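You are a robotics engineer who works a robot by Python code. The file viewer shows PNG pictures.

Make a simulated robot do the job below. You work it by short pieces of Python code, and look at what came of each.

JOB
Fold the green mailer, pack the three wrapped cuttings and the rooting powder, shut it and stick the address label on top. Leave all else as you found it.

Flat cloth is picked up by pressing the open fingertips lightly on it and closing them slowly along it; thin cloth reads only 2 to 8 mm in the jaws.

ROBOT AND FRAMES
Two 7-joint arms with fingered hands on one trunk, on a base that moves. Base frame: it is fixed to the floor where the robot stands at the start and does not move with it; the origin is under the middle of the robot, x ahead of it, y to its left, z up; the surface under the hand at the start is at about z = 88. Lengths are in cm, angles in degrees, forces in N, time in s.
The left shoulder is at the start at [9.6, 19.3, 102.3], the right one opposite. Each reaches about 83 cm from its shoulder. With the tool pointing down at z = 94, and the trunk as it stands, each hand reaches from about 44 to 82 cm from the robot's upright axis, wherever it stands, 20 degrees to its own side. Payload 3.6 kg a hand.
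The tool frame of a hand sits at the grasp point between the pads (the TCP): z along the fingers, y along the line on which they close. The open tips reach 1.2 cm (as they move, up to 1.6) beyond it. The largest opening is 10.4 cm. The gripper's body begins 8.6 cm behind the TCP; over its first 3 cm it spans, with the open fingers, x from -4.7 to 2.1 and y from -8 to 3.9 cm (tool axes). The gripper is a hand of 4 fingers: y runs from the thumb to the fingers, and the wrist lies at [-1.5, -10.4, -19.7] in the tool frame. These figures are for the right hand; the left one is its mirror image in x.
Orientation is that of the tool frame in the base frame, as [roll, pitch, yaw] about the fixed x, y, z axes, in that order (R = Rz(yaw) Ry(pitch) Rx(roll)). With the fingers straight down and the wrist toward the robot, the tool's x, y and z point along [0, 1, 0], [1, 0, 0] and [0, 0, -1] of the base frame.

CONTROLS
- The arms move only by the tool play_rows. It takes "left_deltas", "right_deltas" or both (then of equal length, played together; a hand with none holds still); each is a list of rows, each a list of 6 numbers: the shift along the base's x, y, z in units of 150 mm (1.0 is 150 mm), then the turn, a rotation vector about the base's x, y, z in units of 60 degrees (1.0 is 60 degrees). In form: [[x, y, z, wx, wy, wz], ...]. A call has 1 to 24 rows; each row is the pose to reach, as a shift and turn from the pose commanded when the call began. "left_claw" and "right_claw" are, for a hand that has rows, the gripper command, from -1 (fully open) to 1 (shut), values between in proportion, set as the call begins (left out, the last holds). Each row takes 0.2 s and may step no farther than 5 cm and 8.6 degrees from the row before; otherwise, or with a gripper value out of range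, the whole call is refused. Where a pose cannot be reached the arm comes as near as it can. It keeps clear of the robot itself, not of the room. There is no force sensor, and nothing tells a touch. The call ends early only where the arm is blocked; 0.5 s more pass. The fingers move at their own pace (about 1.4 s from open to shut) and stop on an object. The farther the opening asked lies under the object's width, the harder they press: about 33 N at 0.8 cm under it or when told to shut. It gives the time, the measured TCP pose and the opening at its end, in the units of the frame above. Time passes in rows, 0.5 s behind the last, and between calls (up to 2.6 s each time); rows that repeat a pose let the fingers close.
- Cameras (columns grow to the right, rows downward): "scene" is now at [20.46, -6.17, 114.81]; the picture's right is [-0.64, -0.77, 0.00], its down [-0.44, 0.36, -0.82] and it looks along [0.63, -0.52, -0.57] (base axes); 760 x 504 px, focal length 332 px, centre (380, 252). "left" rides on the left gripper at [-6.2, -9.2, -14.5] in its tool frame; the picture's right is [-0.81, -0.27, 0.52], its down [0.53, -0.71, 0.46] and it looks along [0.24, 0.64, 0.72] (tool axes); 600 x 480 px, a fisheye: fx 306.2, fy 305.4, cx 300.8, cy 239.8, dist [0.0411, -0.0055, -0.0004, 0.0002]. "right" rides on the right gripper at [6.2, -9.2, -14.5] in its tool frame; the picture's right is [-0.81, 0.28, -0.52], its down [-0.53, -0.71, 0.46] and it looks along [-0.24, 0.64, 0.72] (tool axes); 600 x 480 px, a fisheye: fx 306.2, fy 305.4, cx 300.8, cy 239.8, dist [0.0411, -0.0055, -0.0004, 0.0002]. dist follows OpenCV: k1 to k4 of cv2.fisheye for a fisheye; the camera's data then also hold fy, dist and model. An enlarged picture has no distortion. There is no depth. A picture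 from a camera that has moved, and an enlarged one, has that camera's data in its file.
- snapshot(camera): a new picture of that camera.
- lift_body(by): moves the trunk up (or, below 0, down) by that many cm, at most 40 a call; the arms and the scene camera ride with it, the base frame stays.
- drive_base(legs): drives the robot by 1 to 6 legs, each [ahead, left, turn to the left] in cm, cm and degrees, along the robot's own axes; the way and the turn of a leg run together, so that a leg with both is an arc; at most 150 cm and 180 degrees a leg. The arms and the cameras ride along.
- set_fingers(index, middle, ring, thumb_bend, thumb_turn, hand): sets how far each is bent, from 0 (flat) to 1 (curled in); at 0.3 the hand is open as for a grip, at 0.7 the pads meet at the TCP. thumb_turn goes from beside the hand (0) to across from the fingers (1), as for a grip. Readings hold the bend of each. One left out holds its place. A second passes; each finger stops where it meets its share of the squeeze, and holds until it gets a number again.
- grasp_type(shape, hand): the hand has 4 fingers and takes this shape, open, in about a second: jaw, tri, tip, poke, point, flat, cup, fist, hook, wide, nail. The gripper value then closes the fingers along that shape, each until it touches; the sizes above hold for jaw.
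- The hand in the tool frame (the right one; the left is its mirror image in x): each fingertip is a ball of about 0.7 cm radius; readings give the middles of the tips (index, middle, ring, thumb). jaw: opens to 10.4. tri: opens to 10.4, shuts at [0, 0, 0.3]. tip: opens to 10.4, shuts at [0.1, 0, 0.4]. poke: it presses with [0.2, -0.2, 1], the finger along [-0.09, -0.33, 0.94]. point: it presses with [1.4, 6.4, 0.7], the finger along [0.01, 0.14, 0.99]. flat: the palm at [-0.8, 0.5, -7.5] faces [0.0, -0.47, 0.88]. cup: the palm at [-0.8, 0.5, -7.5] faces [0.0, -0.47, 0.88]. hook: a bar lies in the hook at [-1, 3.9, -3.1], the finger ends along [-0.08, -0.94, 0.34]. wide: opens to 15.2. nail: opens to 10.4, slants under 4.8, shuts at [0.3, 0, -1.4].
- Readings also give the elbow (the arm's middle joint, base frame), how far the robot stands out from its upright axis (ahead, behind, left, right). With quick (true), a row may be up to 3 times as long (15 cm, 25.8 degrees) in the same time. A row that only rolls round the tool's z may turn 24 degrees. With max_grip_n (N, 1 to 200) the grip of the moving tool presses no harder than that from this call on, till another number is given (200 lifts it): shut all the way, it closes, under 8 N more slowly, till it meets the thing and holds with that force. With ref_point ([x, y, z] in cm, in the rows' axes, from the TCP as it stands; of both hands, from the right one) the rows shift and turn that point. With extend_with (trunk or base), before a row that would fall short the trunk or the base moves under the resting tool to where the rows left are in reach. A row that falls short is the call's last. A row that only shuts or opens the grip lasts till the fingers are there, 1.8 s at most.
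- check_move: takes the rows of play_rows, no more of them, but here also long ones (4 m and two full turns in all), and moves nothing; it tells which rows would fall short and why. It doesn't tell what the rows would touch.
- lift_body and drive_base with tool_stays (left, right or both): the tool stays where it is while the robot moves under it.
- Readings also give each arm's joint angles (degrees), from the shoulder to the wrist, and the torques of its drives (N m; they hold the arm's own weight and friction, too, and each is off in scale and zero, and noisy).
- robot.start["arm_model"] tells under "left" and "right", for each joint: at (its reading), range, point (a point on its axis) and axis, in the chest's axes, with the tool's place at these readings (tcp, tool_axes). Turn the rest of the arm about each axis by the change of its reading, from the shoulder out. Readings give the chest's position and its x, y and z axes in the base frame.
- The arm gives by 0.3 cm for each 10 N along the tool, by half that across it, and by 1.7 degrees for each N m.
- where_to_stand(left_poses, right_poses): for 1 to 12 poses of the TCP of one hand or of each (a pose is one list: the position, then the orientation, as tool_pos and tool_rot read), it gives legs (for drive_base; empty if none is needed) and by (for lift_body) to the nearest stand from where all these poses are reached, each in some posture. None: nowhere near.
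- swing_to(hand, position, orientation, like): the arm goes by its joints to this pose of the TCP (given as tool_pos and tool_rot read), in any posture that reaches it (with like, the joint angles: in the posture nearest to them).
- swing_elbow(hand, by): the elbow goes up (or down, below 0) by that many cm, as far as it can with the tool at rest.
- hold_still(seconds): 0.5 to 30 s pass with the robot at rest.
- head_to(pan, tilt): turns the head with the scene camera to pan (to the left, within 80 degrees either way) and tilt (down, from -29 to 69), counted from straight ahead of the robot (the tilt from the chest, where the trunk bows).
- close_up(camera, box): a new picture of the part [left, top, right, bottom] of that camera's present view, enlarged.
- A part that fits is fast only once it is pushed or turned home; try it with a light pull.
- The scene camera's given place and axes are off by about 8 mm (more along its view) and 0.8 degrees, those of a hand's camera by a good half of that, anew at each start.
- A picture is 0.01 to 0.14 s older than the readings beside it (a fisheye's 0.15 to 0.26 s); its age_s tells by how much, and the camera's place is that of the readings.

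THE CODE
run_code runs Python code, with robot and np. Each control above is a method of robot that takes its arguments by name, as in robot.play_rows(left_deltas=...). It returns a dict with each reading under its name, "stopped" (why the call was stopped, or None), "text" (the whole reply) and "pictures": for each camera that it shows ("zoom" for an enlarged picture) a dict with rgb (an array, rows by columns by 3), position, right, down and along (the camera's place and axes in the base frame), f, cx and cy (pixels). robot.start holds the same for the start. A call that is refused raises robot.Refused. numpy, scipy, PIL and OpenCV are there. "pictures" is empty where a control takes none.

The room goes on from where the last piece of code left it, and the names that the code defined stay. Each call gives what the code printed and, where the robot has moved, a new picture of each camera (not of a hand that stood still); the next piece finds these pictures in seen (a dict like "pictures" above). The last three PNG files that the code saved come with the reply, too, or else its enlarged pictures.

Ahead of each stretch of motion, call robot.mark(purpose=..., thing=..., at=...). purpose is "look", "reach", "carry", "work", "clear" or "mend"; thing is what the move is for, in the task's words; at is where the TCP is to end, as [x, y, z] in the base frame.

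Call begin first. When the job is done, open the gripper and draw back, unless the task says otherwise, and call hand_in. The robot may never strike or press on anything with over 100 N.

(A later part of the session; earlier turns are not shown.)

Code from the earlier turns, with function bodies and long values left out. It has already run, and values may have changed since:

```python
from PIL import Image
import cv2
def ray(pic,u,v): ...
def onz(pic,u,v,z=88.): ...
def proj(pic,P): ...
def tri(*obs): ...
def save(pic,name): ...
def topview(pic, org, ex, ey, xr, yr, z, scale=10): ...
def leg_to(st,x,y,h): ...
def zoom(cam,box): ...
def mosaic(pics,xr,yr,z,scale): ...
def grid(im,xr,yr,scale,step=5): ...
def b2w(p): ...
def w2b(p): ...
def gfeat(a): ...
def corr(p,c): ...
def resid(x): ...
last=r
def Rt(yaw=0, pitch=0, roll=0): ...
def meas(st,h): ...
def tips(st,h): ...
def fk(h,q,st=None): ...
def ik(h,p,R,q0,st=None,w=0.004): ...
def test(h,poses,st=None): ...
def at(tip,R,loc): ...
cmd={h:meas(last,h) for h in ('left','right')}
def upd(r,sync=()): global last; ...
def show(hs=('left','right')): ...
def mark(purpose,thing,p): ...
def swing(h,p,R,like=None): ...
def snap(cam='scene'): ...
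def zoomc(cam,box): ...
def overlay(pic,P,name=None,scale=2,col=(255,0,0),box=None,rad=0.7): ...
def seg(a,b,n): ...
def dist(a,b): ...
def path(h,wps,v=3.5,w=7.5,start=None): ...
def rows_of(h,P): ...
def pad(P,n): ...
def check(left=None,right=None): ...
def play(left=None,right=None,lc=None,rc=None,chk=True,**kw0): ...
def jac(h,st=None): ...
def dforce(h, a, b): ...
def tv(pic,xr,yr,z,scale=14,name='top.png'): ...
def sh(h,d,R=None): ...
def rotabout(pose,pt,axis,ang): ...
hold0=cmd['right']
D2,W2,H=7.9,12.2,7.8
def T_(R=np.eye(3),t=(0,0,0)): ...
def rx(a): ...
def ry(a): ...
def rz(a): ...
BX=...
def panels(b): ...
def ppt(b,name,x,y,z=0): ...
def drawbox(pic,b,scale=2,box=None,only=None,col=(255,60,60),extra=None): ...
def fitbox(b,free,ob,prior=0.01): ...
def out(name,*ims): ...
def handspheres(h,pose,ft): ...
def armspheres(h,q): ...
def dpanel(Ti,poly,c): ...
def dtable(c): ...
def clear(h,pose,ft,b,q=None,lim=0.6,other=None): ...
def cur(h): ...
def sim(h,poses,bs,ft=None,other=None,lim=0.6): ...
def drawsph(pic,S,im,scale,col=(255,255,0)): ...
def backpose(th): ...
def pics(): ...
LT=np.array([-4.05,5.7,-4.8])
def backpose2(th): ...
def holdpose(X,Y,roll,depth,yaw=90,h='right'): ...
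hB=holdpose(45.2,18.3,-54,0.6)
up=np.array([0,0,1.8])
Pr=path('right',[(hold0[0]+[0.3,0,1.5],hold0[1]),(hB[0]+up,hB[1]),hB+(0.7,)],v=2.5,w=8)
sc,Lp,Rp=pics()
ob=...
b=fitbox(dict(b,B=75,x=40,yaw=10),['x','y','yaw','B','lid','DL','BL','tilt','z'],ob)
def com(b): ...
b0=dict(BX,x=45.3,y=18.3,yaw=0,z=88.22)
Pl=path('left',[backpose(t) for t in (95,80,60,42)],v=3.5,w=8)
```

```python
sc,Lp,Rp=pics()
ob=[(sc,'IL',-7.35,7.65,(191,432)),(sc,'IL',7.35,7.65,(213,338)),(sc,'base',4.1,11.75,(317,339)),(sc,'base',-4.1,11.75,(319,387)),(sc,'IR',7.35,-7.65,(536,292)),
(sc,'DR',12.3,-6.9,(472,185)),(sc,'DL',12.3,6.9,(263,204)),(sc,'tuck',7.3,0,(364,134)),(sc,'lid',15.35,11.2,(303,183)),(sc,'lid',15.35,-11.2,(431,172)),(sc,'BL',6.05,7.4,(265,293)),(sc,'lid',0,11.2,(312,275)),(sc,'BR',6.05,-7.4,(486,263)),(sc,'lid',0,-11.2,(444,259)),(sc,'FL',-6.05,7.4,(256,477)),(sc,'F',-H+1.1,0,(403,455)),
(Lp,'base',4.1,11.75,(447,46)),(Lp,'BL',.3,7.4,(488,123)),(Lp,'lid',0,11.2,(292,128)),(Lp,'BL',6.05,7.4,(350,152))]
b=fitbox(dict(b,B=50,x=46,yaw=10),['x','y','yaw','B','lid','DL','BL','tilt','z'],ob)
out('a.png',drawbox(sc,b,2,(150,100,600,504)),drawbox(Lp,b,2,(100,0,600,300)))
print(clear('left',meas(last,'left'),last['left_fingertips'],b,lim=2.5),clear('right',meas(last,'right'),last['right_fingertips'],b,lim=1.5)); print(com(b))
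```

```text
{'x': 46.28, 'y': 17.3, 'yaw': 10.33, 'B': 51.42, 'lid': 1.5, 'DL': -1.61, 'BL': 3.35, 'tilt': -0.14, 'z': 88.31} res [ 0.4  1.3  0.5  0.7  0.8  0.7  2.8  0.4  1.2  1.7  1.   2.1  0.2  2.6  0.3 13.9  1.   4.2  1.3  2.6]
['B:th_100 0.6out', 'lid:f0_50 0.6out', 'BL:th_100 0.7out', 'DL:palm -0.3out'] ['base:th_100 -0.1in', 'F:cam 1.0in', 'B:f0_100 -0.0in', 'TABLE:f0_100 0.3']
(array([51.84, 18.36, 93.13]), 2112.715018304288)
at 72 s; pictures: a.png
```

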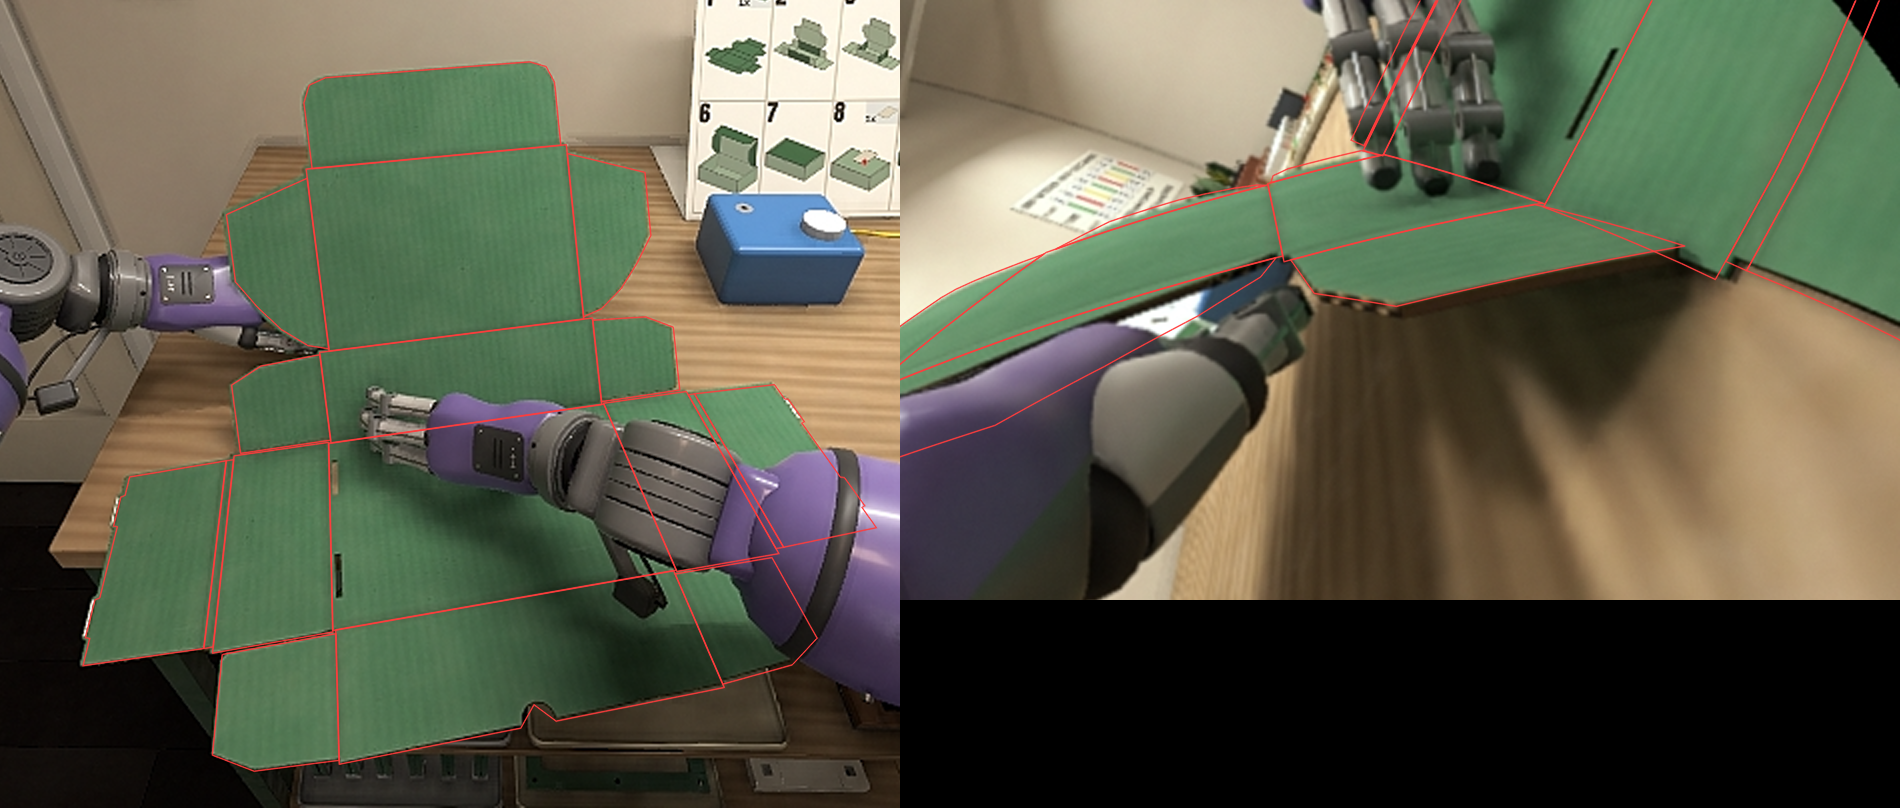

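```python
b0=dict(BX,x=46.28,y=17.3,yaw=10.33,z=88.22)
FLAT_L=np.array([[-1.21,9.6,-2.4],[1.06,10.6,-1.95],[3.3,9.8,-2.38],[-4.05,5.7,-4.8]]); FLAT_R=FLAT_L*[-1,1,1]
def backpose3(th):
    roll=min(th-16,70); pit=15+18*np.clip((th-50)/25,0,1); yw=-86-16*np.clip((th-55)/50,0,1)
    if th>120: pit=33-10*(th-120)/30; roll=70-10*(th-120)/30
    return at(ppt(dict(b0,B=th),'B',6.4,9.6,-1.0),rz(b0['yaw'])@ry(-roll)@Rt(yw,pit,0),LT)
hF=at(ppt(b0,'base',0.3,2.5,0.7-0.8),Rt(32,13,0),FLAT_R[1])
print(ppt(b0,'base',0.3,2.5,0))
sim('right',[hF]*4,[dict(b0,B=t,lid=3) for t in (130,140,148,153)],ft=FLAT_R,lim=1.5)
ths=[48,55,65,80,95,110,120,130,140,150]
sim('left',[backpose3(t) for t in ths],[dict(b0,B=max(t,51),lid=3) for t in ths],other=handspheres('right',hF,FLAT_R))
print(check(right=[hF]),check(left=[backpose3(t) for t in ths]))
```

```text
[46.13 19.81 88.22]
0 [37.2 15.5 83.8] e0.0 [ 24  34 -42 133   5 -61  27] ['base:f1_100 -0.7out', 'F:th_75 1.0in', 'TABLE:f1_100 -0.6']
1 [37.2 15.5 83.8] e0.0 [ 24  34 -42 133   5 -61  27] ['base:f1_100 -0.7out', 'F:th_75 1.0in', 'TABLE:f1_100 -0.6']
2 [37.2 15.5 83.8] e0.0 [ 24  34 -42 133   5 -61  27] ['base:f1_100 -0.7out', 'F:th_75 1.0in', 'tuck:wrist -0.6in', 'TABLE:f1_100 -0.6']
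3 [37.2 15.5 83.8] e0.0 [ 24  34 -42 133   5 -61  27] ['base:f1_100 -0.7out', 'F:th_75 1.0in', 'lid:flange 0.9in', 'tuck:wrist -2.7in', 'TABLE:f1_100 -0.6']
0 [62.8 34.7 89.1] e0.0 [ 61  34 -33  76  88 -51 -89] ['B:th_75 0.0out', 'lid:f0_25 0.1out', 'BL:th_50 -0.2out', 'DL:palm -1.2out']
1 [62.8 34.3 90.3] e0.0 [ 57  34 -29  79  92 -49 -98] ['B:th_75 -0.2out', 'lid:f0_25 -0.3out', 'BL:th_50 -0.3out', 'DL:palm -1.2out']
2 [63.  33.2 92.2] e0.0 [  55   30  -22   77   98  -53 -117] ['B:th_75 0.1out', 'lid:f0_50 -0.2out', 'BL:th_75 0.1out', 'DL:palm -0.7out']
3 [62.2 31.9 95. ] e0.0 [  53   27  -15   79   99  -60 -134] ['B:th_100 0.1out', 'lid:f0_50 -0.3out', 'BL:th_75 0.4out', 'DL:palm 0.1out']
4 [60.5 31.2 96.3] e0.0 [  50   28  -15   87   95  -60 -134] ['B:th_100 0.1out', 'lid:f0_50 0.2out']
5 [58.9 30.7 96.3] e0.0 [  49   30  -16   92   92  -61 -130] ['B:th_100 0.1out']
6 [57.9 30.5 96. ] e0.0 [  47   30  -15   95   91  -60 -130] ['B:th_100 0.1out']
7 [56.8 30.7 95.1] e0.0 [  45   32  -16   99   88  -58 -123] ['B:th_100 0.1out']
8 [55.8 30.9 94.1] e0.0 [  43   33  -17  102   84  -56 -116] ['B:th_100 0.1out']
9 [54.9 31.1 93. ] e0.0 [  41   34  -18  105   79  -54 -110] ['B:th_100 0.1out']
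True True
at 72 s; pictures: scene
```

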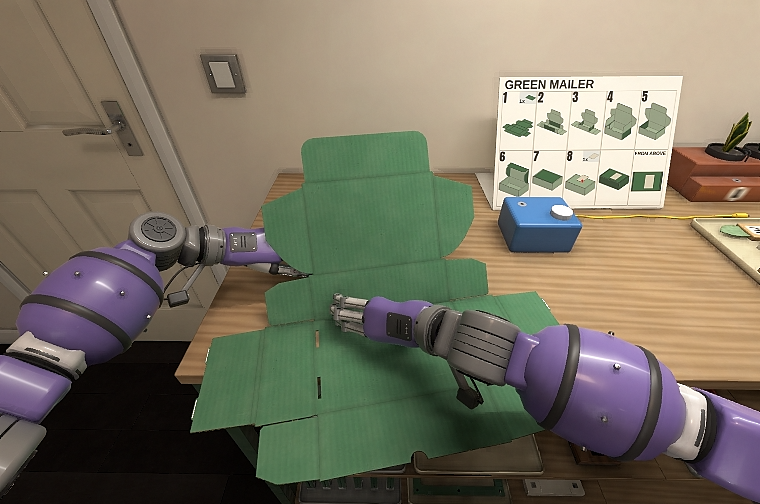

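```python
Rh=Rt(34,12,0)
def flathold(bb,x,y,depth,R,ft=FLAT_R): return at(ppt(bb,'base',x,y,0.7-depth),R,ft[1])
mark('reach','green mailer: hold the base',flathold(b0,0.3,3.5,1.5,Rh)[0])
play(right=path('right',[sh('right',[-2,0,2],Rt(86,0,-45)),([41,15.5,90.5],Rt(50,0,-5))],v=3,w=8))
upd(robot.grasp_type(shape='flat',hand='right'))
Pr=path('right',[flathold(b0,0.3,3.5,-1,Rh),flathold(b0,0.3,3.5,1.5,Rh)+(0.7,)],v=2.5)
Pl=path('left',[backpose3(47)],v=0.5)
play(right=Pr,left=[cmd['left']]*max(0,len(Pr)-len(Pl))+Pl); show()
```

```text
left tcp [62.75 34.62 88.97] dev [-0.03 -0.06  0.06] rot dev [-0.03 -0.2   0.15] w 0.0 bend [0.02, 0.0, 0.0, 0.7, 0.0]
   tips [[61.5, 25.7, 92.3], [63.6, 25.0, 93.8], [65.0, 26.2, 95.3], [57.4, 28.9, 92.2]]
   q [62.5, 35.1, -35.4, 75.4, 90.4, -49.7, -88.6] tau [15.47, 4.15, 5.58, 4.75, 0.75, 0.33, 0.0] elbow [ 23.81  54.94 102.51]
right tcp [37.23 16.19 83.92] dev [0.14 0.09 0.61] rot dev [ 1.18 -2.1   0.1 ] w 0.02 bend [0.0, 0.0, 0.0, 0.71, 0.0]
   tips [[43.7, 22.0, 88.9], [46.0, 20.8, 88.7], [46.4, 18.5, 88.8], [38.5, 21.9, 89.9]]
   q [34.2, 41.1, -54.5, 132.4, 2.5, -58.3, 38.6] tau [3.24, 4.26, 2.37, 1.63, 0.51, -0.78, 0.06] elbow [ 13.02 -18.81  97.27]
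at 78 s; pictures: scene, right, left
```

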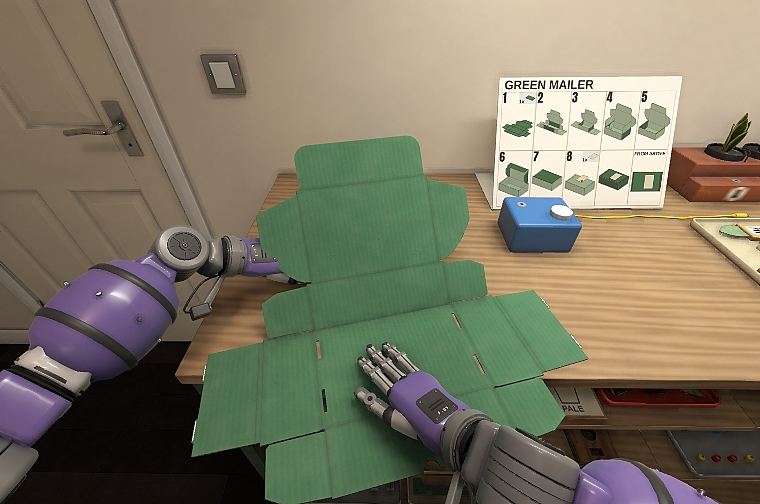

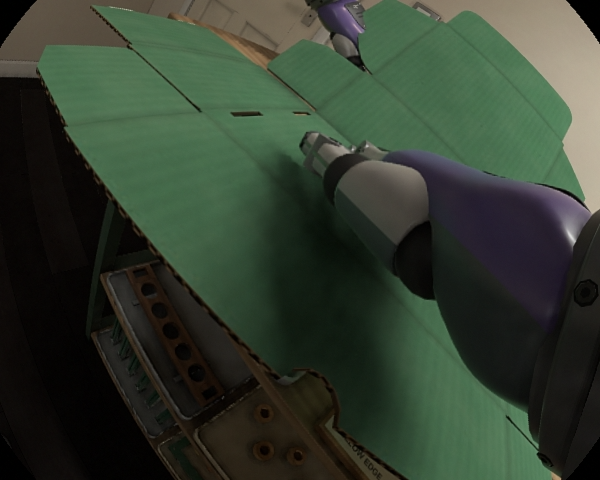

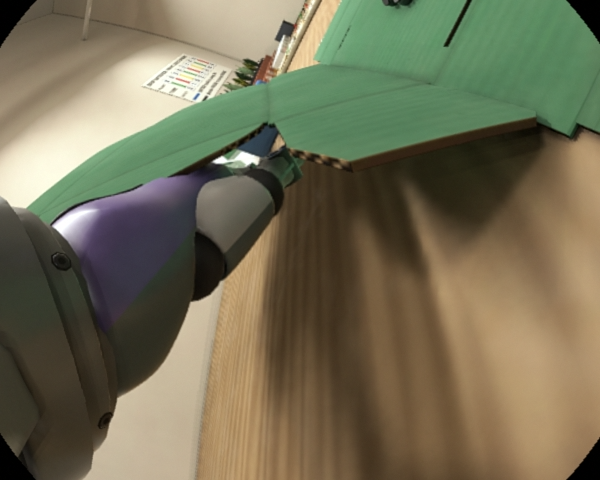

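```python
sc,Lp,Rp=pics()
ob=[(sc,'IL',-7.35,7.65,(191,457)),(sc,'IL',7.35,7.65,(208,354)),(sc,'base',4.1,11.75,(318,349)),(sc,'base',-4.1,11.75,(324,400)),(sc,'IR',7.35,-7.65,(533,290)),(sc,'IR',-7.35,-7.65,(587,358)),(sc,'base',4.1,-11.75,(457,320)),(sc,'base',-4.1,-11.75,(479,363)),
(sc,'DR',12.3,-6.9,(465,187)),(sc,'DL',12.3,6.9,(256,213)),(sc,'tuck',7.3,0,(358,140)),(sc,'lid',15.35,11.2,(297,190)),(sc,'lid',15.35,-11.2,(425,175)),(sc,'BL',6.05,7.4,(262,305)),(sc,'lid',0,11.2,(309,284)),(sc,'BR',6.05,-7.4,(484,264)),(sc,'lid',0,-11.2,(442,261)),(sc,'FL',-6.05,7.4,(266,499)),(sc,'FR',-6.05,-7.4,(565,414))]
b=fitbox(dict(b,z=88.25,tilt=0),['x','y','yaw','B','lid','DL','BL'],ob)
b0=dict(BX,x=b['x'],y=b['y'],yaw=b['yaw'],z=88.22)
print(clear('left',meas(last,'left'),last['left_fingertips'],b,lim=2.5))
print(dforce('right',{'right_joint torques':[7.5,3.5,5.5,3.5,0.3,0.6,0]},last))
for t in (135,140,145): print(clear('right',meas(last,'right'),last['right_fingertips'],dict(b0,B=t,lid=3),last['right_joint angles'],1.5))
mark('work','green mailer: overfold the back wall',backpose3(142)[0])
play(left=path('left',[backpose3(t) for t in np.arange(50,101,5)])); show()
```

```text
{'x': 45.26, 'y': 16.77, 'yaw': 14.23, 'B': 55.92, 'lid': -7.25, 'DL': 26.48, 'BL': 3.53} res [1.9 2.  0.7 0.6 1.  1.2 0.4 0.3 0.3 0.3 2.2 2.1 0.8 1.  2.2 0.8 1.9 0.4 1.2]
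['B:th_75 2.2out', 'lid:f0_25 2.0out', 'BL:th_75 2.3out', 'DL:palm 1.9out']
[4.58 0.37 6.8 ]
['base:f1_100 -0.2in', 'F:th_75 1.2in', 'TABLE:f1_100 -0.0']
['base:f1_100 -0.2in', 'F:th_75 1.2in', 'TABLE:f1_100 -0.0']
['base:f1_100 -0.2in', 'F:th_75 1.2in', 'tuck:wrist 0.5in', 'TABLE:f1_100 -0.0']
left tcp [58.17 31.47 96.28] dev [ 0.14  0.11 -0.09] rot dev [ 0.12 -0.49  0.17] w 0.0 bend [0.01, 0.0, 0.0, 0.32, 0.0]
   tips [[52.8, 23.5, 96.4], [53.2, 22.1, 98.3], [53.7, 22.7, 100.6], [50.8, 28.1, 94.5]]
   q [48.6, 39.8, -25.4, 97.0, 98.7, -45.7, -128.1] tau [12.37, 4.16, 4.45, 5.15, 1.03, -0.14, 0.11] elbow [ 18.59  57.3  100.46]
right tcp [37.28 16.27 83.9 ] dev [0.19 0.17 0.59] rot dev [ 1.29 -2.27  0.  ] w 0.02 bend [0.0, 0.0, 0.01, 0.71, 0.0]
   tips [[43.8, 22.2, 88.8], [46.1, 20.9, 88.6], [46.4, 18.4, 88.8], [38.5, 22.0, 89.9]]
   q [34.2, 41.1, -54.4, 132.3, 2.4, -58.1, 38.6] tau [2.44, 4.8, 1.76, 1.3, 0.62, -1.03, 0.02] elbow [ 13.02 -18.81  97.27]
at 80 s; pictures: scene, right, left
```

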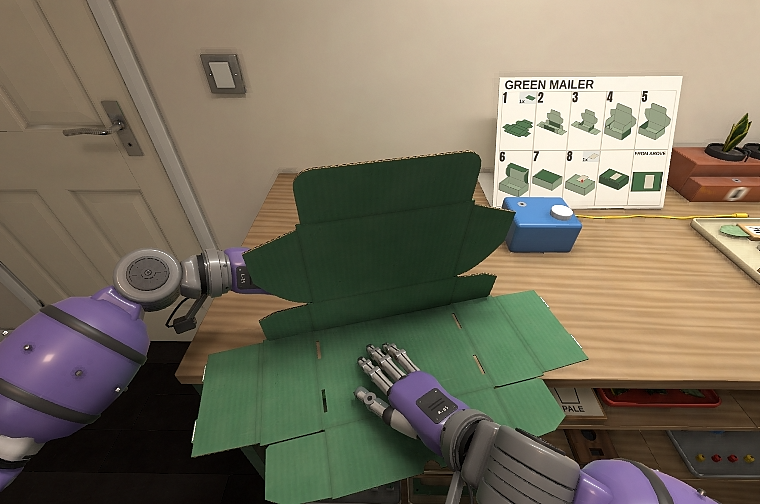

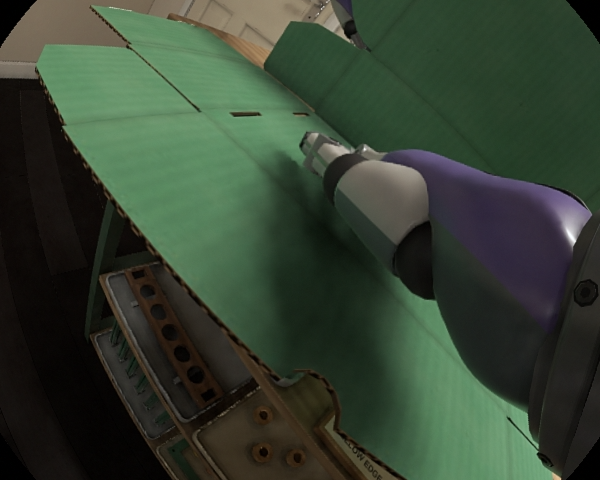

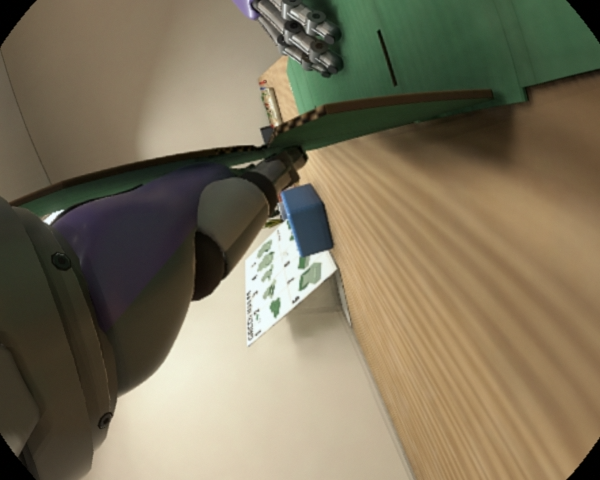

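```python
play(left=path('left',[backpose3(t) for t in np.arange(104,145,4)])); show()
```

```text
left tcp [53.55 31.14 93.92] dev [0.1  0.09 0.23] rot dev [-0.32  0.09 -0.13] w 0.0 bend [0.01, 0.0, 0.0, 0.7, 0.0]
   tips [[49.1, 22.6, 94.4], [50.0, 21.2, 96.2], [50.7, 21.8, 98.4], [46.6, 26.8, 93.3]]
   q [42.6, 45.7, -28.4, 109.9, 82.2, -39.4, -103.4] tau [8.44, 4.42, 2.75, 4.77, 0.75, -0.61, 0.0] elbow [ 15.2   59.68 100.79]
right tcp [37.35 16.36 84.16] dev [0.26 0.25 0.85] rot dev [ 1.52 -2.6   0.21] w 0.02 bend [0.0, 0.0, 0.0, 0.71, 0.0]
   tips [[43.8, 22.1, 88.9], [46.0, 21.0, 88.8], [46.5, 18.7, 89.1], [38.6, 22.0, 90.2]]
   q [34.1, 41.1, -54.3, 132.5, 2.2, -57.9, 38.7] tau [1.72, 5.36, 0.97, 0.32, 1.02, -1.6, -0.03] elbow [ 12.72 -19.11  97.53]
at 83 s; pictures: scene, right, left
```

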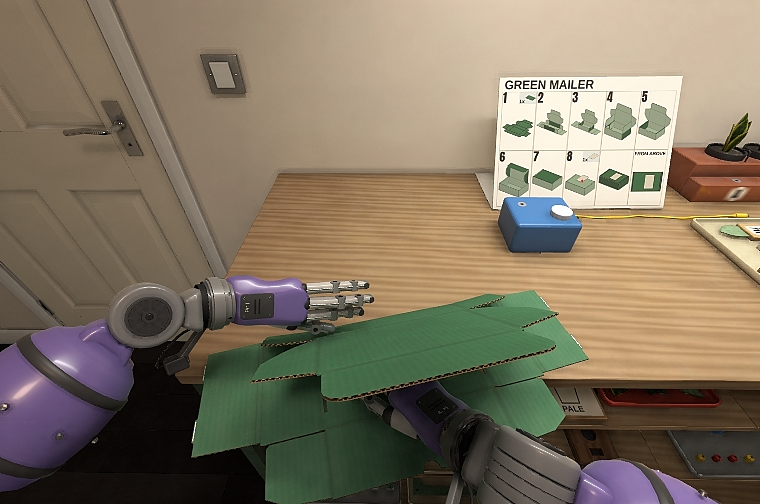

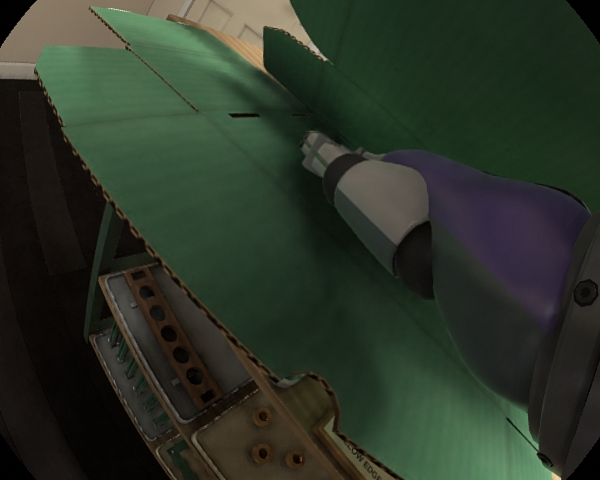

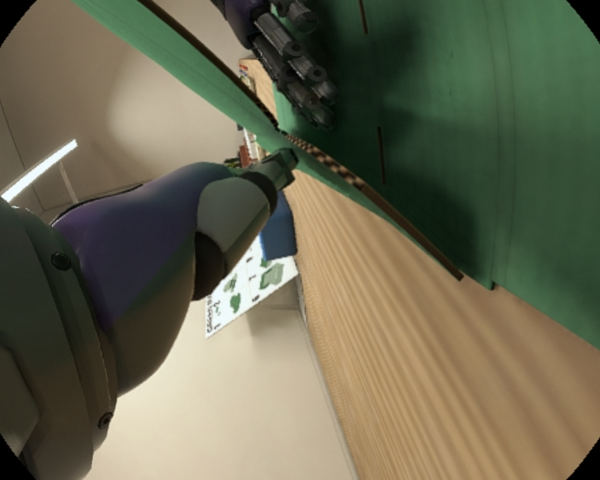

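```python
sc,Lp,Rp=pics()
base_ob=lambda sc:[(sc,'IL',-7.35,7.65,(191,457)),(sc,'IL',7.35,7.65,(208,354)),(sc,'IR',7.35,-7.65,(533,290)),(sc,'IR',-7.35,-7.65,(587,358)),(sc,'FL',-6.05,7.4,(266,499)),(sc,'FR',-6.05,-7.4,(565,414))]
ob=base_ob(sc)+[(sc,'DR',12.3,-6.9,(559,314)),(sc,'DL',12.3,6.9,(252,383)),(sc,'tuck',7.3,0,(445,378)),(sc,'lid',15.35,11.2,(319,375)),(sc,'BR',6.05,-7.4,(505,296)),(sc,'BL',6.05,7.4,(262,346)),(Rp,'BL',6.05,7.4,(264,28)),(Rp,'lid',0,11.2,(333,65))]
b=fitbox(dict(b,B=140,lid=0,DL=0),['x','y','yaw','B','lid','DL','BL'],ob)
print(clear('left',meas(last,'left'),last['left_fingertips'],b,lim=1.5),clear('right',meas(last,'right'),last['right_fingertips'],b,last['right_joint angles'],lim=4))
out('a.png',drawbox(sc,b,2,(150,200,700,504)))
```

```text
{'x': 45.25, 'y': 16.86, 'yaw': 14.29, 'B': 135.05, 'lid': 4.58, 'DL': 2.04, 'BL': -3.01} res [1.2 1.5 1.1 0.8 0.9 1.3 2.2 3.3 5.3 4.5 1.4 2.2 1.3 4.1]
['B:th_100 -0.2out', 'lid:th_100 0.6out', 'BL:th_75 0.7out', 'DL:th_75 1.0out'] ['base:f1_100 -0.1in', 'F:th_75 1.5in', 'B:f2_100 3.1in', 'lid:f2_75 3.3in', 'TABLE:f1_100 0.1']
at 83 s; pictures: a.png
```

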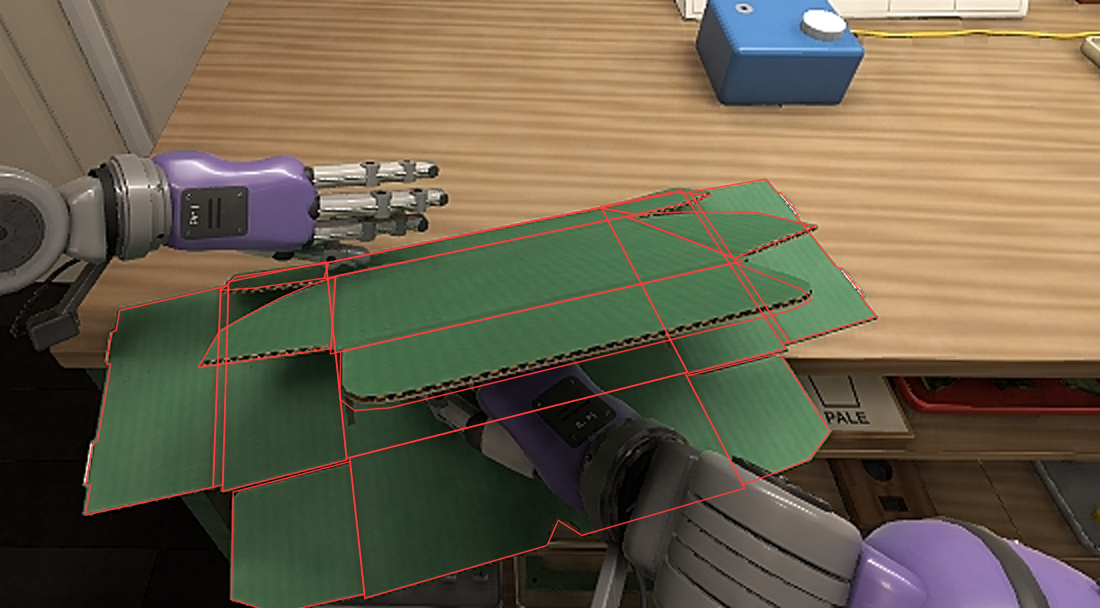

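```python
play(left=path('left',[backpose3(t) for t in (148,152,155,155)])); show()
sc=snap(); Image.fromarray(sc['rgb']).save('b.png'); sc_max=sc
mark('clear','green mailer: back wall',backpose3(62)[0])
play(left=path('left',[backpose3(t) for t in (148,140,130,120,110,100,90,80,70,62)]))
```

```text
left tcp [52.87 31.5  92.86] dev [0.38 0.26 0.46] rot dev [-0.52  0.33  0.39] w 0.0 bend [0.01, 0.0, 0.0, 0.75, 0.0]
   tips [[48.9, 22.7, 93.4], [50.1, 21.3, 95.2], [50.9, 21.9, 97.3], [46.3, 26.6, 93.1]]
   q [41.6, 46.1, -28.9, 111.9, 75.0, -39.8, -93.8] tau [4.25, 3.74, -0.57, 5.81, 1.1, -1.32, -0.08] elbow [ 14.65  59.53 101.  ]
right tcp [37.31 16.24 84.03] dev [0.22 0.14 0.72] rot dev [ 1.43 -2.65  0.11] w 9.59 bend [0.01, 0.0, 0.0, 0.71, 0.0]
   tips [[43.8, 22.1, 88.9], [46.1, 20.9, 88.8], [46.4, 18.6, 89.0], [38.5, 21.9, 90.0]]
   q [34.0, 41.2, -54.4, 132.5, 1.9, -57.8, 38.7] tau [2.26, 3.92, 1.4, 0.87, 0.78, -1.18, 0.02] elbow [ 12.72 -19.11  97.53]
at 88 s; pictures: scene, left, b.png
```

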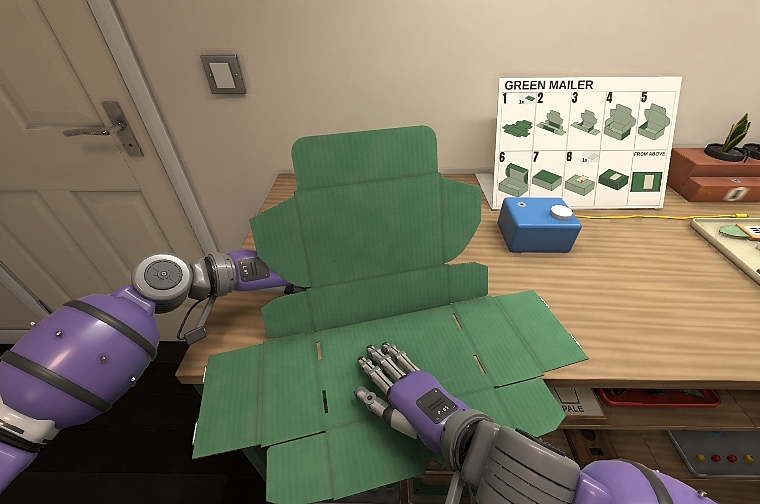

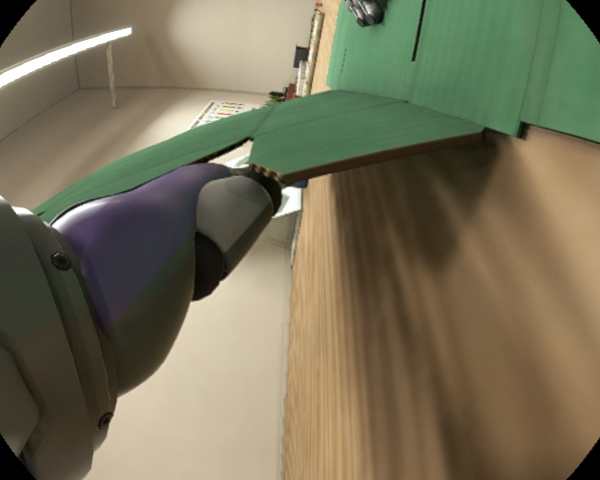

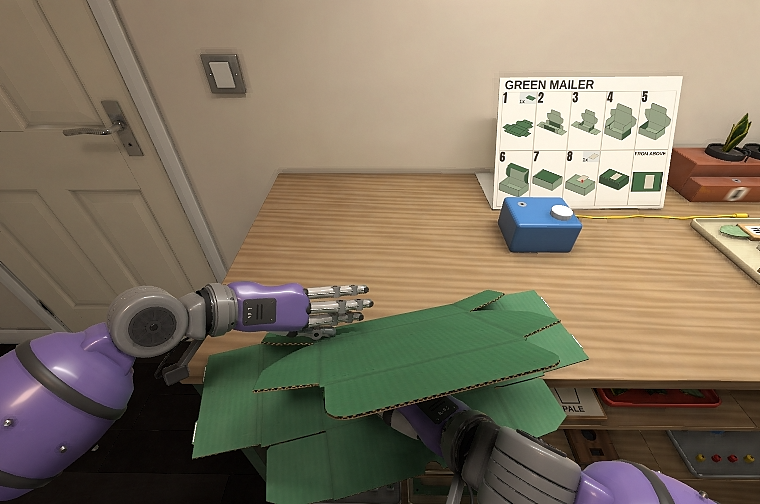

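```python
ey_b=rz(b0['yaw'])@[0,1,0]; ex_b=rz(b0['yaw'])@[1,0,0]
LI=FLAT_L[0]; LRg=FLAT_L[2]
Re=rz(b0['yaw'])@Rt(-85,8,5)
tgt=at(ppt(b0,'base',12.2,17.0,1.6),Re,LI)
sim('left',[backpose3(50),(backpose3(45)[0]+5*ey_b,backpose3(45)[1]),tgt],[dict(b0,B=t) for t in (52,52,52)],lim=1.0)
```

```text
0 [60.5 35.2 89.5] e0.0 [ 56  40 -35  87  84 -43 -80] ['B:th_75 -0.1out', 'lid:f0_25 -0.2out', 'BL:th_50 -0.3out', 'DL:palm -1.4out']
1 [59.3 40.1 88.5] e0.0 [ 55  43 -30  82  93 -50 -86] ['BL:th_75 0.5out', 'DL:f0_50 1.0out']
2 [51.2 45.4 86.2] e0.0 [ 55  52 -33  82  96 -65 -68] ['BL:f0_50 -0.0out', 'TABLE:f0_100 0.8']
at 88 s; pictures: none, as the robot has not moved
```

```python
WIDE_R=np.array([[0.6,8.22,-1.40],[-1.15,8.25,-1.33],[-2.8,8.3,-1.6],[0.05,-8.3,-1.47]]); WIDE_L=WIDE_R*[-1,1,1]
def bpose(bb,p,R): return (ppt(bb,'base',*p), rz(bb['yaw'])@R)
p1=backpose3(52); p2=(backpose3(47)[0]+13.5*ey_b+[0,0,0.5],backpose3(47)[1])
p3=bpose(b0,(4,31,7),Rt(-88,5,5)); p4=bpose(b0,(0.8,21,6),Rt(-90,0,0))
P=path('left',[p1,p2,p3,p4],v=3.5,w=8); print(len(P))
sim('left',P,[dict(b0,B=58)]*len(P),lim=0.8,other=cur('right'))
```

```text
15
0 [60.7 34.6 90.7] e0.0 [ 54  40 -32  87  92 -41 -94] ['B:th_75 -0.1out', 'lid:f0_25 -0.3out', 'BL:th_50 -0.1out', 'DL:palm -1.2out']
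1 [60.5 35.1 89.8] e0.0 [ 55  40 -34  87  86 -42 -84] ['B:th_75 0.4out', 'lid:f0_25 0.5out', 'BL:th_25 0.1out', 'DL:palm -0.7out']
2 [59.7 38.4 89.7] e0.0 [ 53  43 -31  86  91 -45 -88] ['BL:th_75 0.5out', 'DL:f0_25 0.7out']
3 [58.9 41.7 89.6] e0.0 [ 52  45 -27  85  95 -48 -91] ['BL:th_75 0.7out']
4 [58.1 45.  89.5] e0.0 [ 50  47 -23  82  98 -52 -95] []
5 [57.2 48.3 89.4] e0.0 [ 48  48 -19  79 100 -57 -98] []
6 [54.1 48.2 90.6] e0.0 [ 46  52 -18  87  99 -59 -88] []
7 [50.9 48.1 91.7] e0.0 [ 43  57 -17  94  98 -61 -79] []
8 [47.8 48.  92.9] e0.0 [ 41  61 -16 100  99 -63 -71] []
9 [44.7 47.9 94.1] e0.0 [ 39  66 -15 104 101 -66 -64] []
10 [41.5 47.8 95.2] e0.0 [ 36  71 -14 109 104 -67 -59] []
11 [41.4 45.2 95. ] e0.0 [ 41  68 -18 112 100 -69 -53] []
12 [41.2 42.6 94.7] e0.0 [ 46  65 -24 114  96 -70 -47] []
13 [41.  39.9 94.5] e0.0 [ 51  62 -29 115  92 -71 -41] []
14 [40.9 37.3 94.2] e0.0 [ 56  59 -35 116  89 -72 -36] []
at 88 s; pictures: none, as the robot has not moved
```

```python
mark('reach','green mailer: hold the base for the front wall',P[-1][0])
play(left=P[:12])
upd(robot.grasp_type(shape='wide',hand='left')); show(['left']); print(last['left_fingertips'])
```

```text
left tcp [41.39 45.02 95.03] dev [ 0.03 -0.17  0.06] rot dev [ 0.15 -0.   -0.  ] w 12.73 bend [0.13, 0.16, 0.12, 0.01, 0.79]
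   tips [[42.9, 36.9, 97.0], [44.6, 37.4, 96.9], [46.3, 37.8, 97.4], [38.5, 51.8, 95.3]]
   q [47.9, 73.4, -28.9, 112.1, 103.7, -62.7, -53.6] tau [9.62, 8.47, 6.79, 1.86, 0.43, 0.28, -0.18] elbow [ 11.52  67.46 113.44]
[[-0.68, 8.29, -1.49], [1.14, 8.3, -1.24], [2.86, 8.39, -1.69], [-0.87, -7.27, -0.8]]
at 92 s; pictures: scene, left
```

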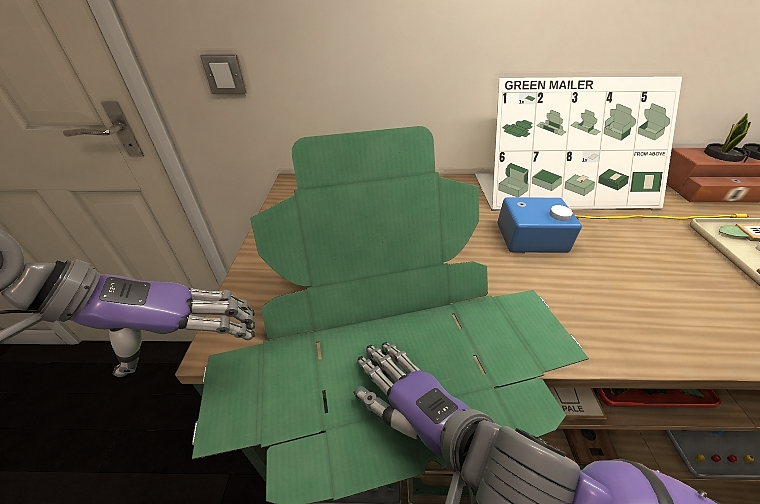

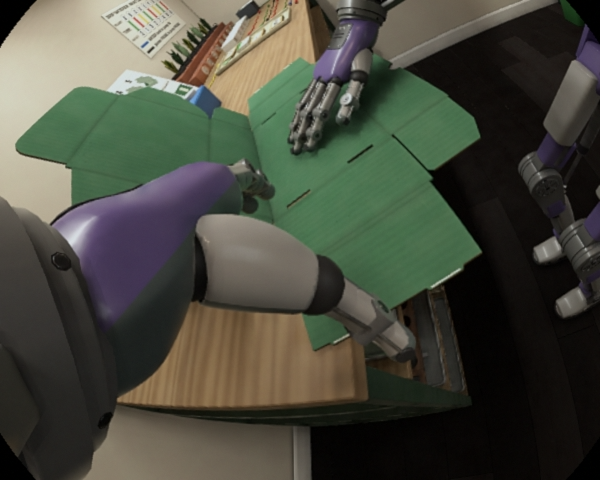

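```python
sc,Lp,Rp=pics()
ob=base_ob(sc)+[(sc,'DR',12.3,-6.9,(478,184)),(sc,'DL',12.3,6.9,(251,216)),(sc,'tuck',7.3,0,(363,131)),(sc,'lid',15.35,11.2,(293,189)),(sc,'lid',15.35,-11.2,(438,172)),(sc,'BL',6.05,7.4,(262,307)),(sc,'lid',0,11.2,(308,287)),(sc,'BR',6.05,-7.4,(486,266)),(sc,'lid',0,-11.2,(445,263)),(Lp,'tuck',6.8,10.1,(17,148)),(Lp,'tuck',6.8,-10.1,(80,88)),(Lp,'lid',15.35,11.2,(69,166))]
b=fitbox(dict(b,B=60,lid=0,DL=0),['x','y','yaw','B','lid','DL','BL'],ob)
b0=dict(b0,B=b['B'],lid=b['lid'],x=b['x'],y=b['y'],yaw=b['yaw'])
def pushpose(bb,panel,x,y,R,ft,h,which=(0,1,2),off=0.92,soft=0.25):
    # put the fingertip that leads along the panel's inner normal on its outer face at (x,y)
    T=panels(bb)[panel][0]; n=T[:3,2]; F=np.array(ft)[list(which)]@R.T; d=F@n
    w=np.exp((d-d.max())/soft); w/=w.sum(); f=w@F; f=f+n*(d.max()-f@n)
    return ((T@np.array([x,y,-off,1]))[:3]-f,R)
def frontpose(th):
    u=np.clip(th/60,0,1)
    return pushpose(dict(b0,F=th),'F',-6.2,-6.5,rz(b0['yaw'])@Rt(32,10-12*np.clip((th-20)/80,0,1),0),FLAT_R,'right',soft=0.4)
hL=holdpose(0,0,0,1.1,yaw=-90,h='left'); hL=(ppt(b0,'base',1.2,0.5,0)*[1,1,0]+rz(b0['yaw'])@hL[0],rz(b0['yaw'])@hL[1])
print([hL[0]+hL[1]@t for t in WIDE_L])
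sim('left',[hL]*2,[dict(b0,F=t) for t in (120,140)],ft=WIDE_L,lim=1.2)
ths=[-22,0,20,45,70,90,110,130,140]
sim('right',[frontpose(t) for t in ths],[dict(b0,F=max(t,0)) for t in ths],other=handspheres('left',hL,WIDE_L),lim=0.6)
print(check(right=[frontpose(t) for t in ths]))
```

```text
{'x': 45.22, 'y': 16.77, 'yaw': 14.24, 'B': 67.08, 'lid': -2.57, 'DL': -9.42, 'BL': -0.56} res [2.1 2.3 0.7 1.  0.1 1.4 1.7 0.5 1.1 1.5 0.5 1.5 3.3 1.7 1.8 5.3 4.2 4.2]
[array([47.17,  9.3 , 87.9 ]), array([48.87,  9.7 , 87.83]), array([50.48, 10.06, 88.1 ]), array([43.64, 25.45, 87.83])]
0 [45.7 17.4 86.4] e0.0 [ 65  26 -55  99  63 -68 -23] ['base:f2_100 -0.7out', 'TABLE:th_100 -0.9']
1 [45.7 17.4 86.4] e0.0 [ 66  26 -56  99  64 -67 -23] ['base:f2_100 -0.7out', 'F:th_25 0.5in', 'TABLE:th_100 -0.9']
0 [28.2  0.1 80.9] e0.0 [ 19  82 -53 134  -6 -18  55] ['F:f2_50 -0.6out', 'FR:f2_25 -0.5out']
1 [25.9  1.  83.3] e0.0 [ 16  87 -53 141 -15 -23  63] ['F:f1_75 -0.8out']
2 [24.9  1.9 85.3] e0.8 [ 31  89 -69 144 -18 -23  67] ['F:f2_75 -0.8in']
3 [25.5  2.3 88.5] e3.1 [  86   91 -114  144   17  -21   42] ['F:f2_75 -0.1out']
4 [27.3  2.7 91. ] e3.7 [ 112   87 -126  144   45  -30   25] ['F:f2_100 0.1out']
5 [29.2  3.  92.2] e3.0 [ 120   81 -127  144   52  -38   28] ['F:f2_100 0.1out']
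6 [31.4  3.3 92.5] e1.6 [ 117   77 -120  144   52  -43   33] ['F:f2_100 0.2out']
7 [33.6  3.5 91.8] e0.0 [ 103   76 -106  144   48  -46   35] ['F:f2_100 0.1out']
8 [34.5  3.6 91.1] e0.0 [ 96  75 -99 141  49 -47  32] ['F:f1_100 0.1out', 'HAND:f1_100/f0_50 2.4']
right hand would fall short: row 3, 4, 5, 6, 7, 8, 9 (row 3: joint 4 at its end (1 is at the shoulder); short by 1.1 cm and 0.0 degrees; another posture of the arm reaches the last pose; with extend_with the robot looks for a place from which the rows are in reach)
right fingertips at the last pose, as now bent (base frame): [[34.5, -23.9, 93.3], [35.3, -26.3, 92.8], [34.3, -28.3, 93.2], [30.8, -20.8, 95.6]]
False
at 92 s; pictures: scene, left
```

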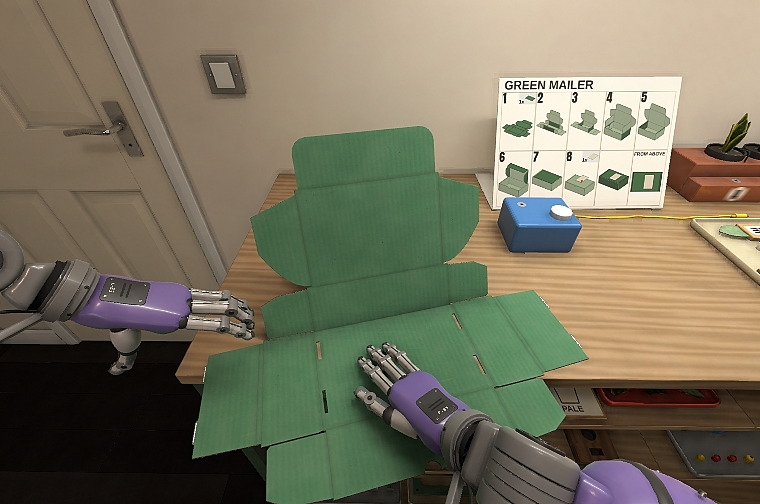

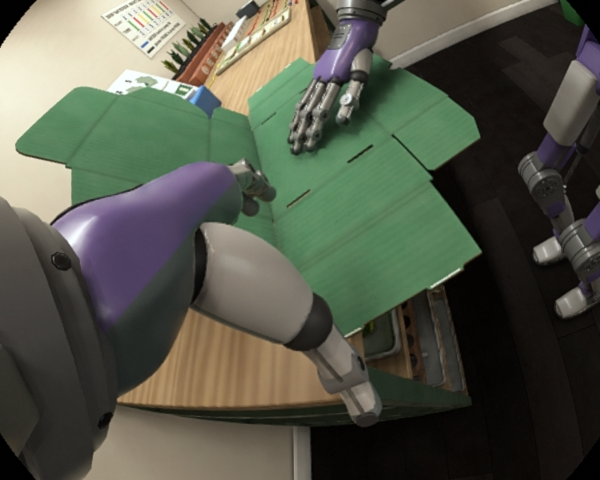

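```python
def frontpose(th):
    yw=36+24*np.clip((th+5)/50,0,1)
    return pushpose(dict(b0,F=th),'F',-6.2,-7.0,rz(b0['yaw'])@Rt(yw,13-13*np.clip((th-40)/80,0,1),0),FLAT_R,'right',soft=0.4)
hL=holdpose(0,0,0,1.1,yaw=-90,h='left'); hL=(ppt(b0,'base',1.9,0.5,0)*[1,1,0]+rz(b0['yaw'])@hL[0],rz(b0['yaw'])@hL[1])
sim('left',[hL]*2,[dict(b0,F=t) for t in (120,145)],ft=WIDE_L,lim=1.2)
ths=[-26,-10,0,20,45,70,90,110,130,145]
sim('right',[frontpose(t) for t in ths],[dict(b0,F=max(t,0)) for t in ths],other=handspheres('left',hL,WIDE_L),lim=0.6)
pre=(frontpose(-26)[0]-4*ex_b-2*ey_b,frontpose(-26)[1]); pre0=(pre[0]+[0,0,6.5],pre[1])
P=path('right',[sh('right',[-1,-1,3]),pre0,pre,frontpose(-26)])
sim('right',P,[b0]*len(P))
print(check(right=P+[frontpose(t) for t in ths]))
```

```text
0 [46.4 17.6 86.4] e0.0 [ 66  26 -55  98  64 -68 -24] ['base:f2_100 -0.7out', 'TABLE:th_100 -0.9']
1 [46.4 17.6 86.4] e0.0 [ 67  26 -56  98  65 -67 -24] ['base:f2_100 -0.7out', 'F:th_25 1.0in', 'TABLE:th_100 -0.9']
0 [29.3 -0.6 80.1] e0.0 [ 16  81 -49 128  -3  -9  49] ['F:f0_50 -0.1out', 'FR:f2_25 -0.4out']
1 [27.8 -0.3 81.6] e0.0 [  5  84 -40 133 -15 -11  60] ['F:f2_50 -0.7in', 'FR:f2_50 -0.7in']
2 [26.9 -0.1 82.8] e0.0 [  3  88 -39 135 -19 -10  65] ['F:f1_75 -0.8out']
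3 [26.6 -0.3 84.9] e0.0 [-14  95 -19 135 -17  -1  64] ['F:f2_75 -0.9in']
4 [28.8 -1.1 87.5] e0.0 [-18 105  -8 131 -17  12  67] ['F:f2_75 -0.6out']
5 [30.7 -0.8 90. ] e0.0 [-16 114  -5 132 -14  10  73] ['F:f2_100 0.1out']
6 [32.6 -0.5 91.2] e0.0 [-17 121  -1 132 -13   9  80] ['F:f2_100 0.1out']
7 [34.7 -0.2 91.7] e0.0 [-20 127   4 129 -16   9  88] ['F:f2_100 0.1out']
8 [36.7  0.2 91.3] e0.0 [-24 129   9 125 -23  10  97] ['F:f2_100 0.1out']
9 [38.2  0.3 90.3] e0.0 [-29 128  14 122 -29  12 103] ['F:f2_100 0.1out', 'HAND:f2_100/f0_50 2.6']
0 [36.1 15.1 86.3] e0.0 [ 36  43 -53 138   7 -64  39] []
1 [34.6 12.4 86.3] e0.0 [ 33  52 -52 140  10 -58  39] []
2 [33.2  9.8 86.4] e0.0 [ 30  60 -51 142  11 -50  40] []
3 [31.7  7.1 86.4] e0.0 [ 27  69 -49 143  10 -41  42] []
4 [30.3  4.5 86.5] e0.0 [ 22  79 -48 144   7 -32  47] []
5 [28.8  1.8 86.5] e0.0 [ 18  88 -48 143  -5 -22  59] []
6 [27.4 -0.9 86.5] e0.0 [ 26  95 -59 141 -28 -14  81] []
7 [26.  -3.5 86.6] e0.0 [ 50 100 -85 139 -60  -7 110] []
8 [26.  -3.5 83.3] e0.0 [ 49  95 -87 134 -68  -9 116] ['F:f1_100 -0.4out', 'FR:f2_100 -0.6out']
9 [26.  -3.5 80.1] e0.0 [ 45  90 -86 128 -76 -11 121] []
10 [27.6 -2.1 80.1] e0.0 [ 48  87 -87 128 -54 -10 101] ['FR:f2_50 -0.0out']
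11 [29.3 -0.6 80.1] e0.0 [ 55  83 -91 128 -33 -11  82] ['F:f0_50 -0.1out', 'FR:f2_25 -0.4out']
True
at 92 s; pictures: scene
```

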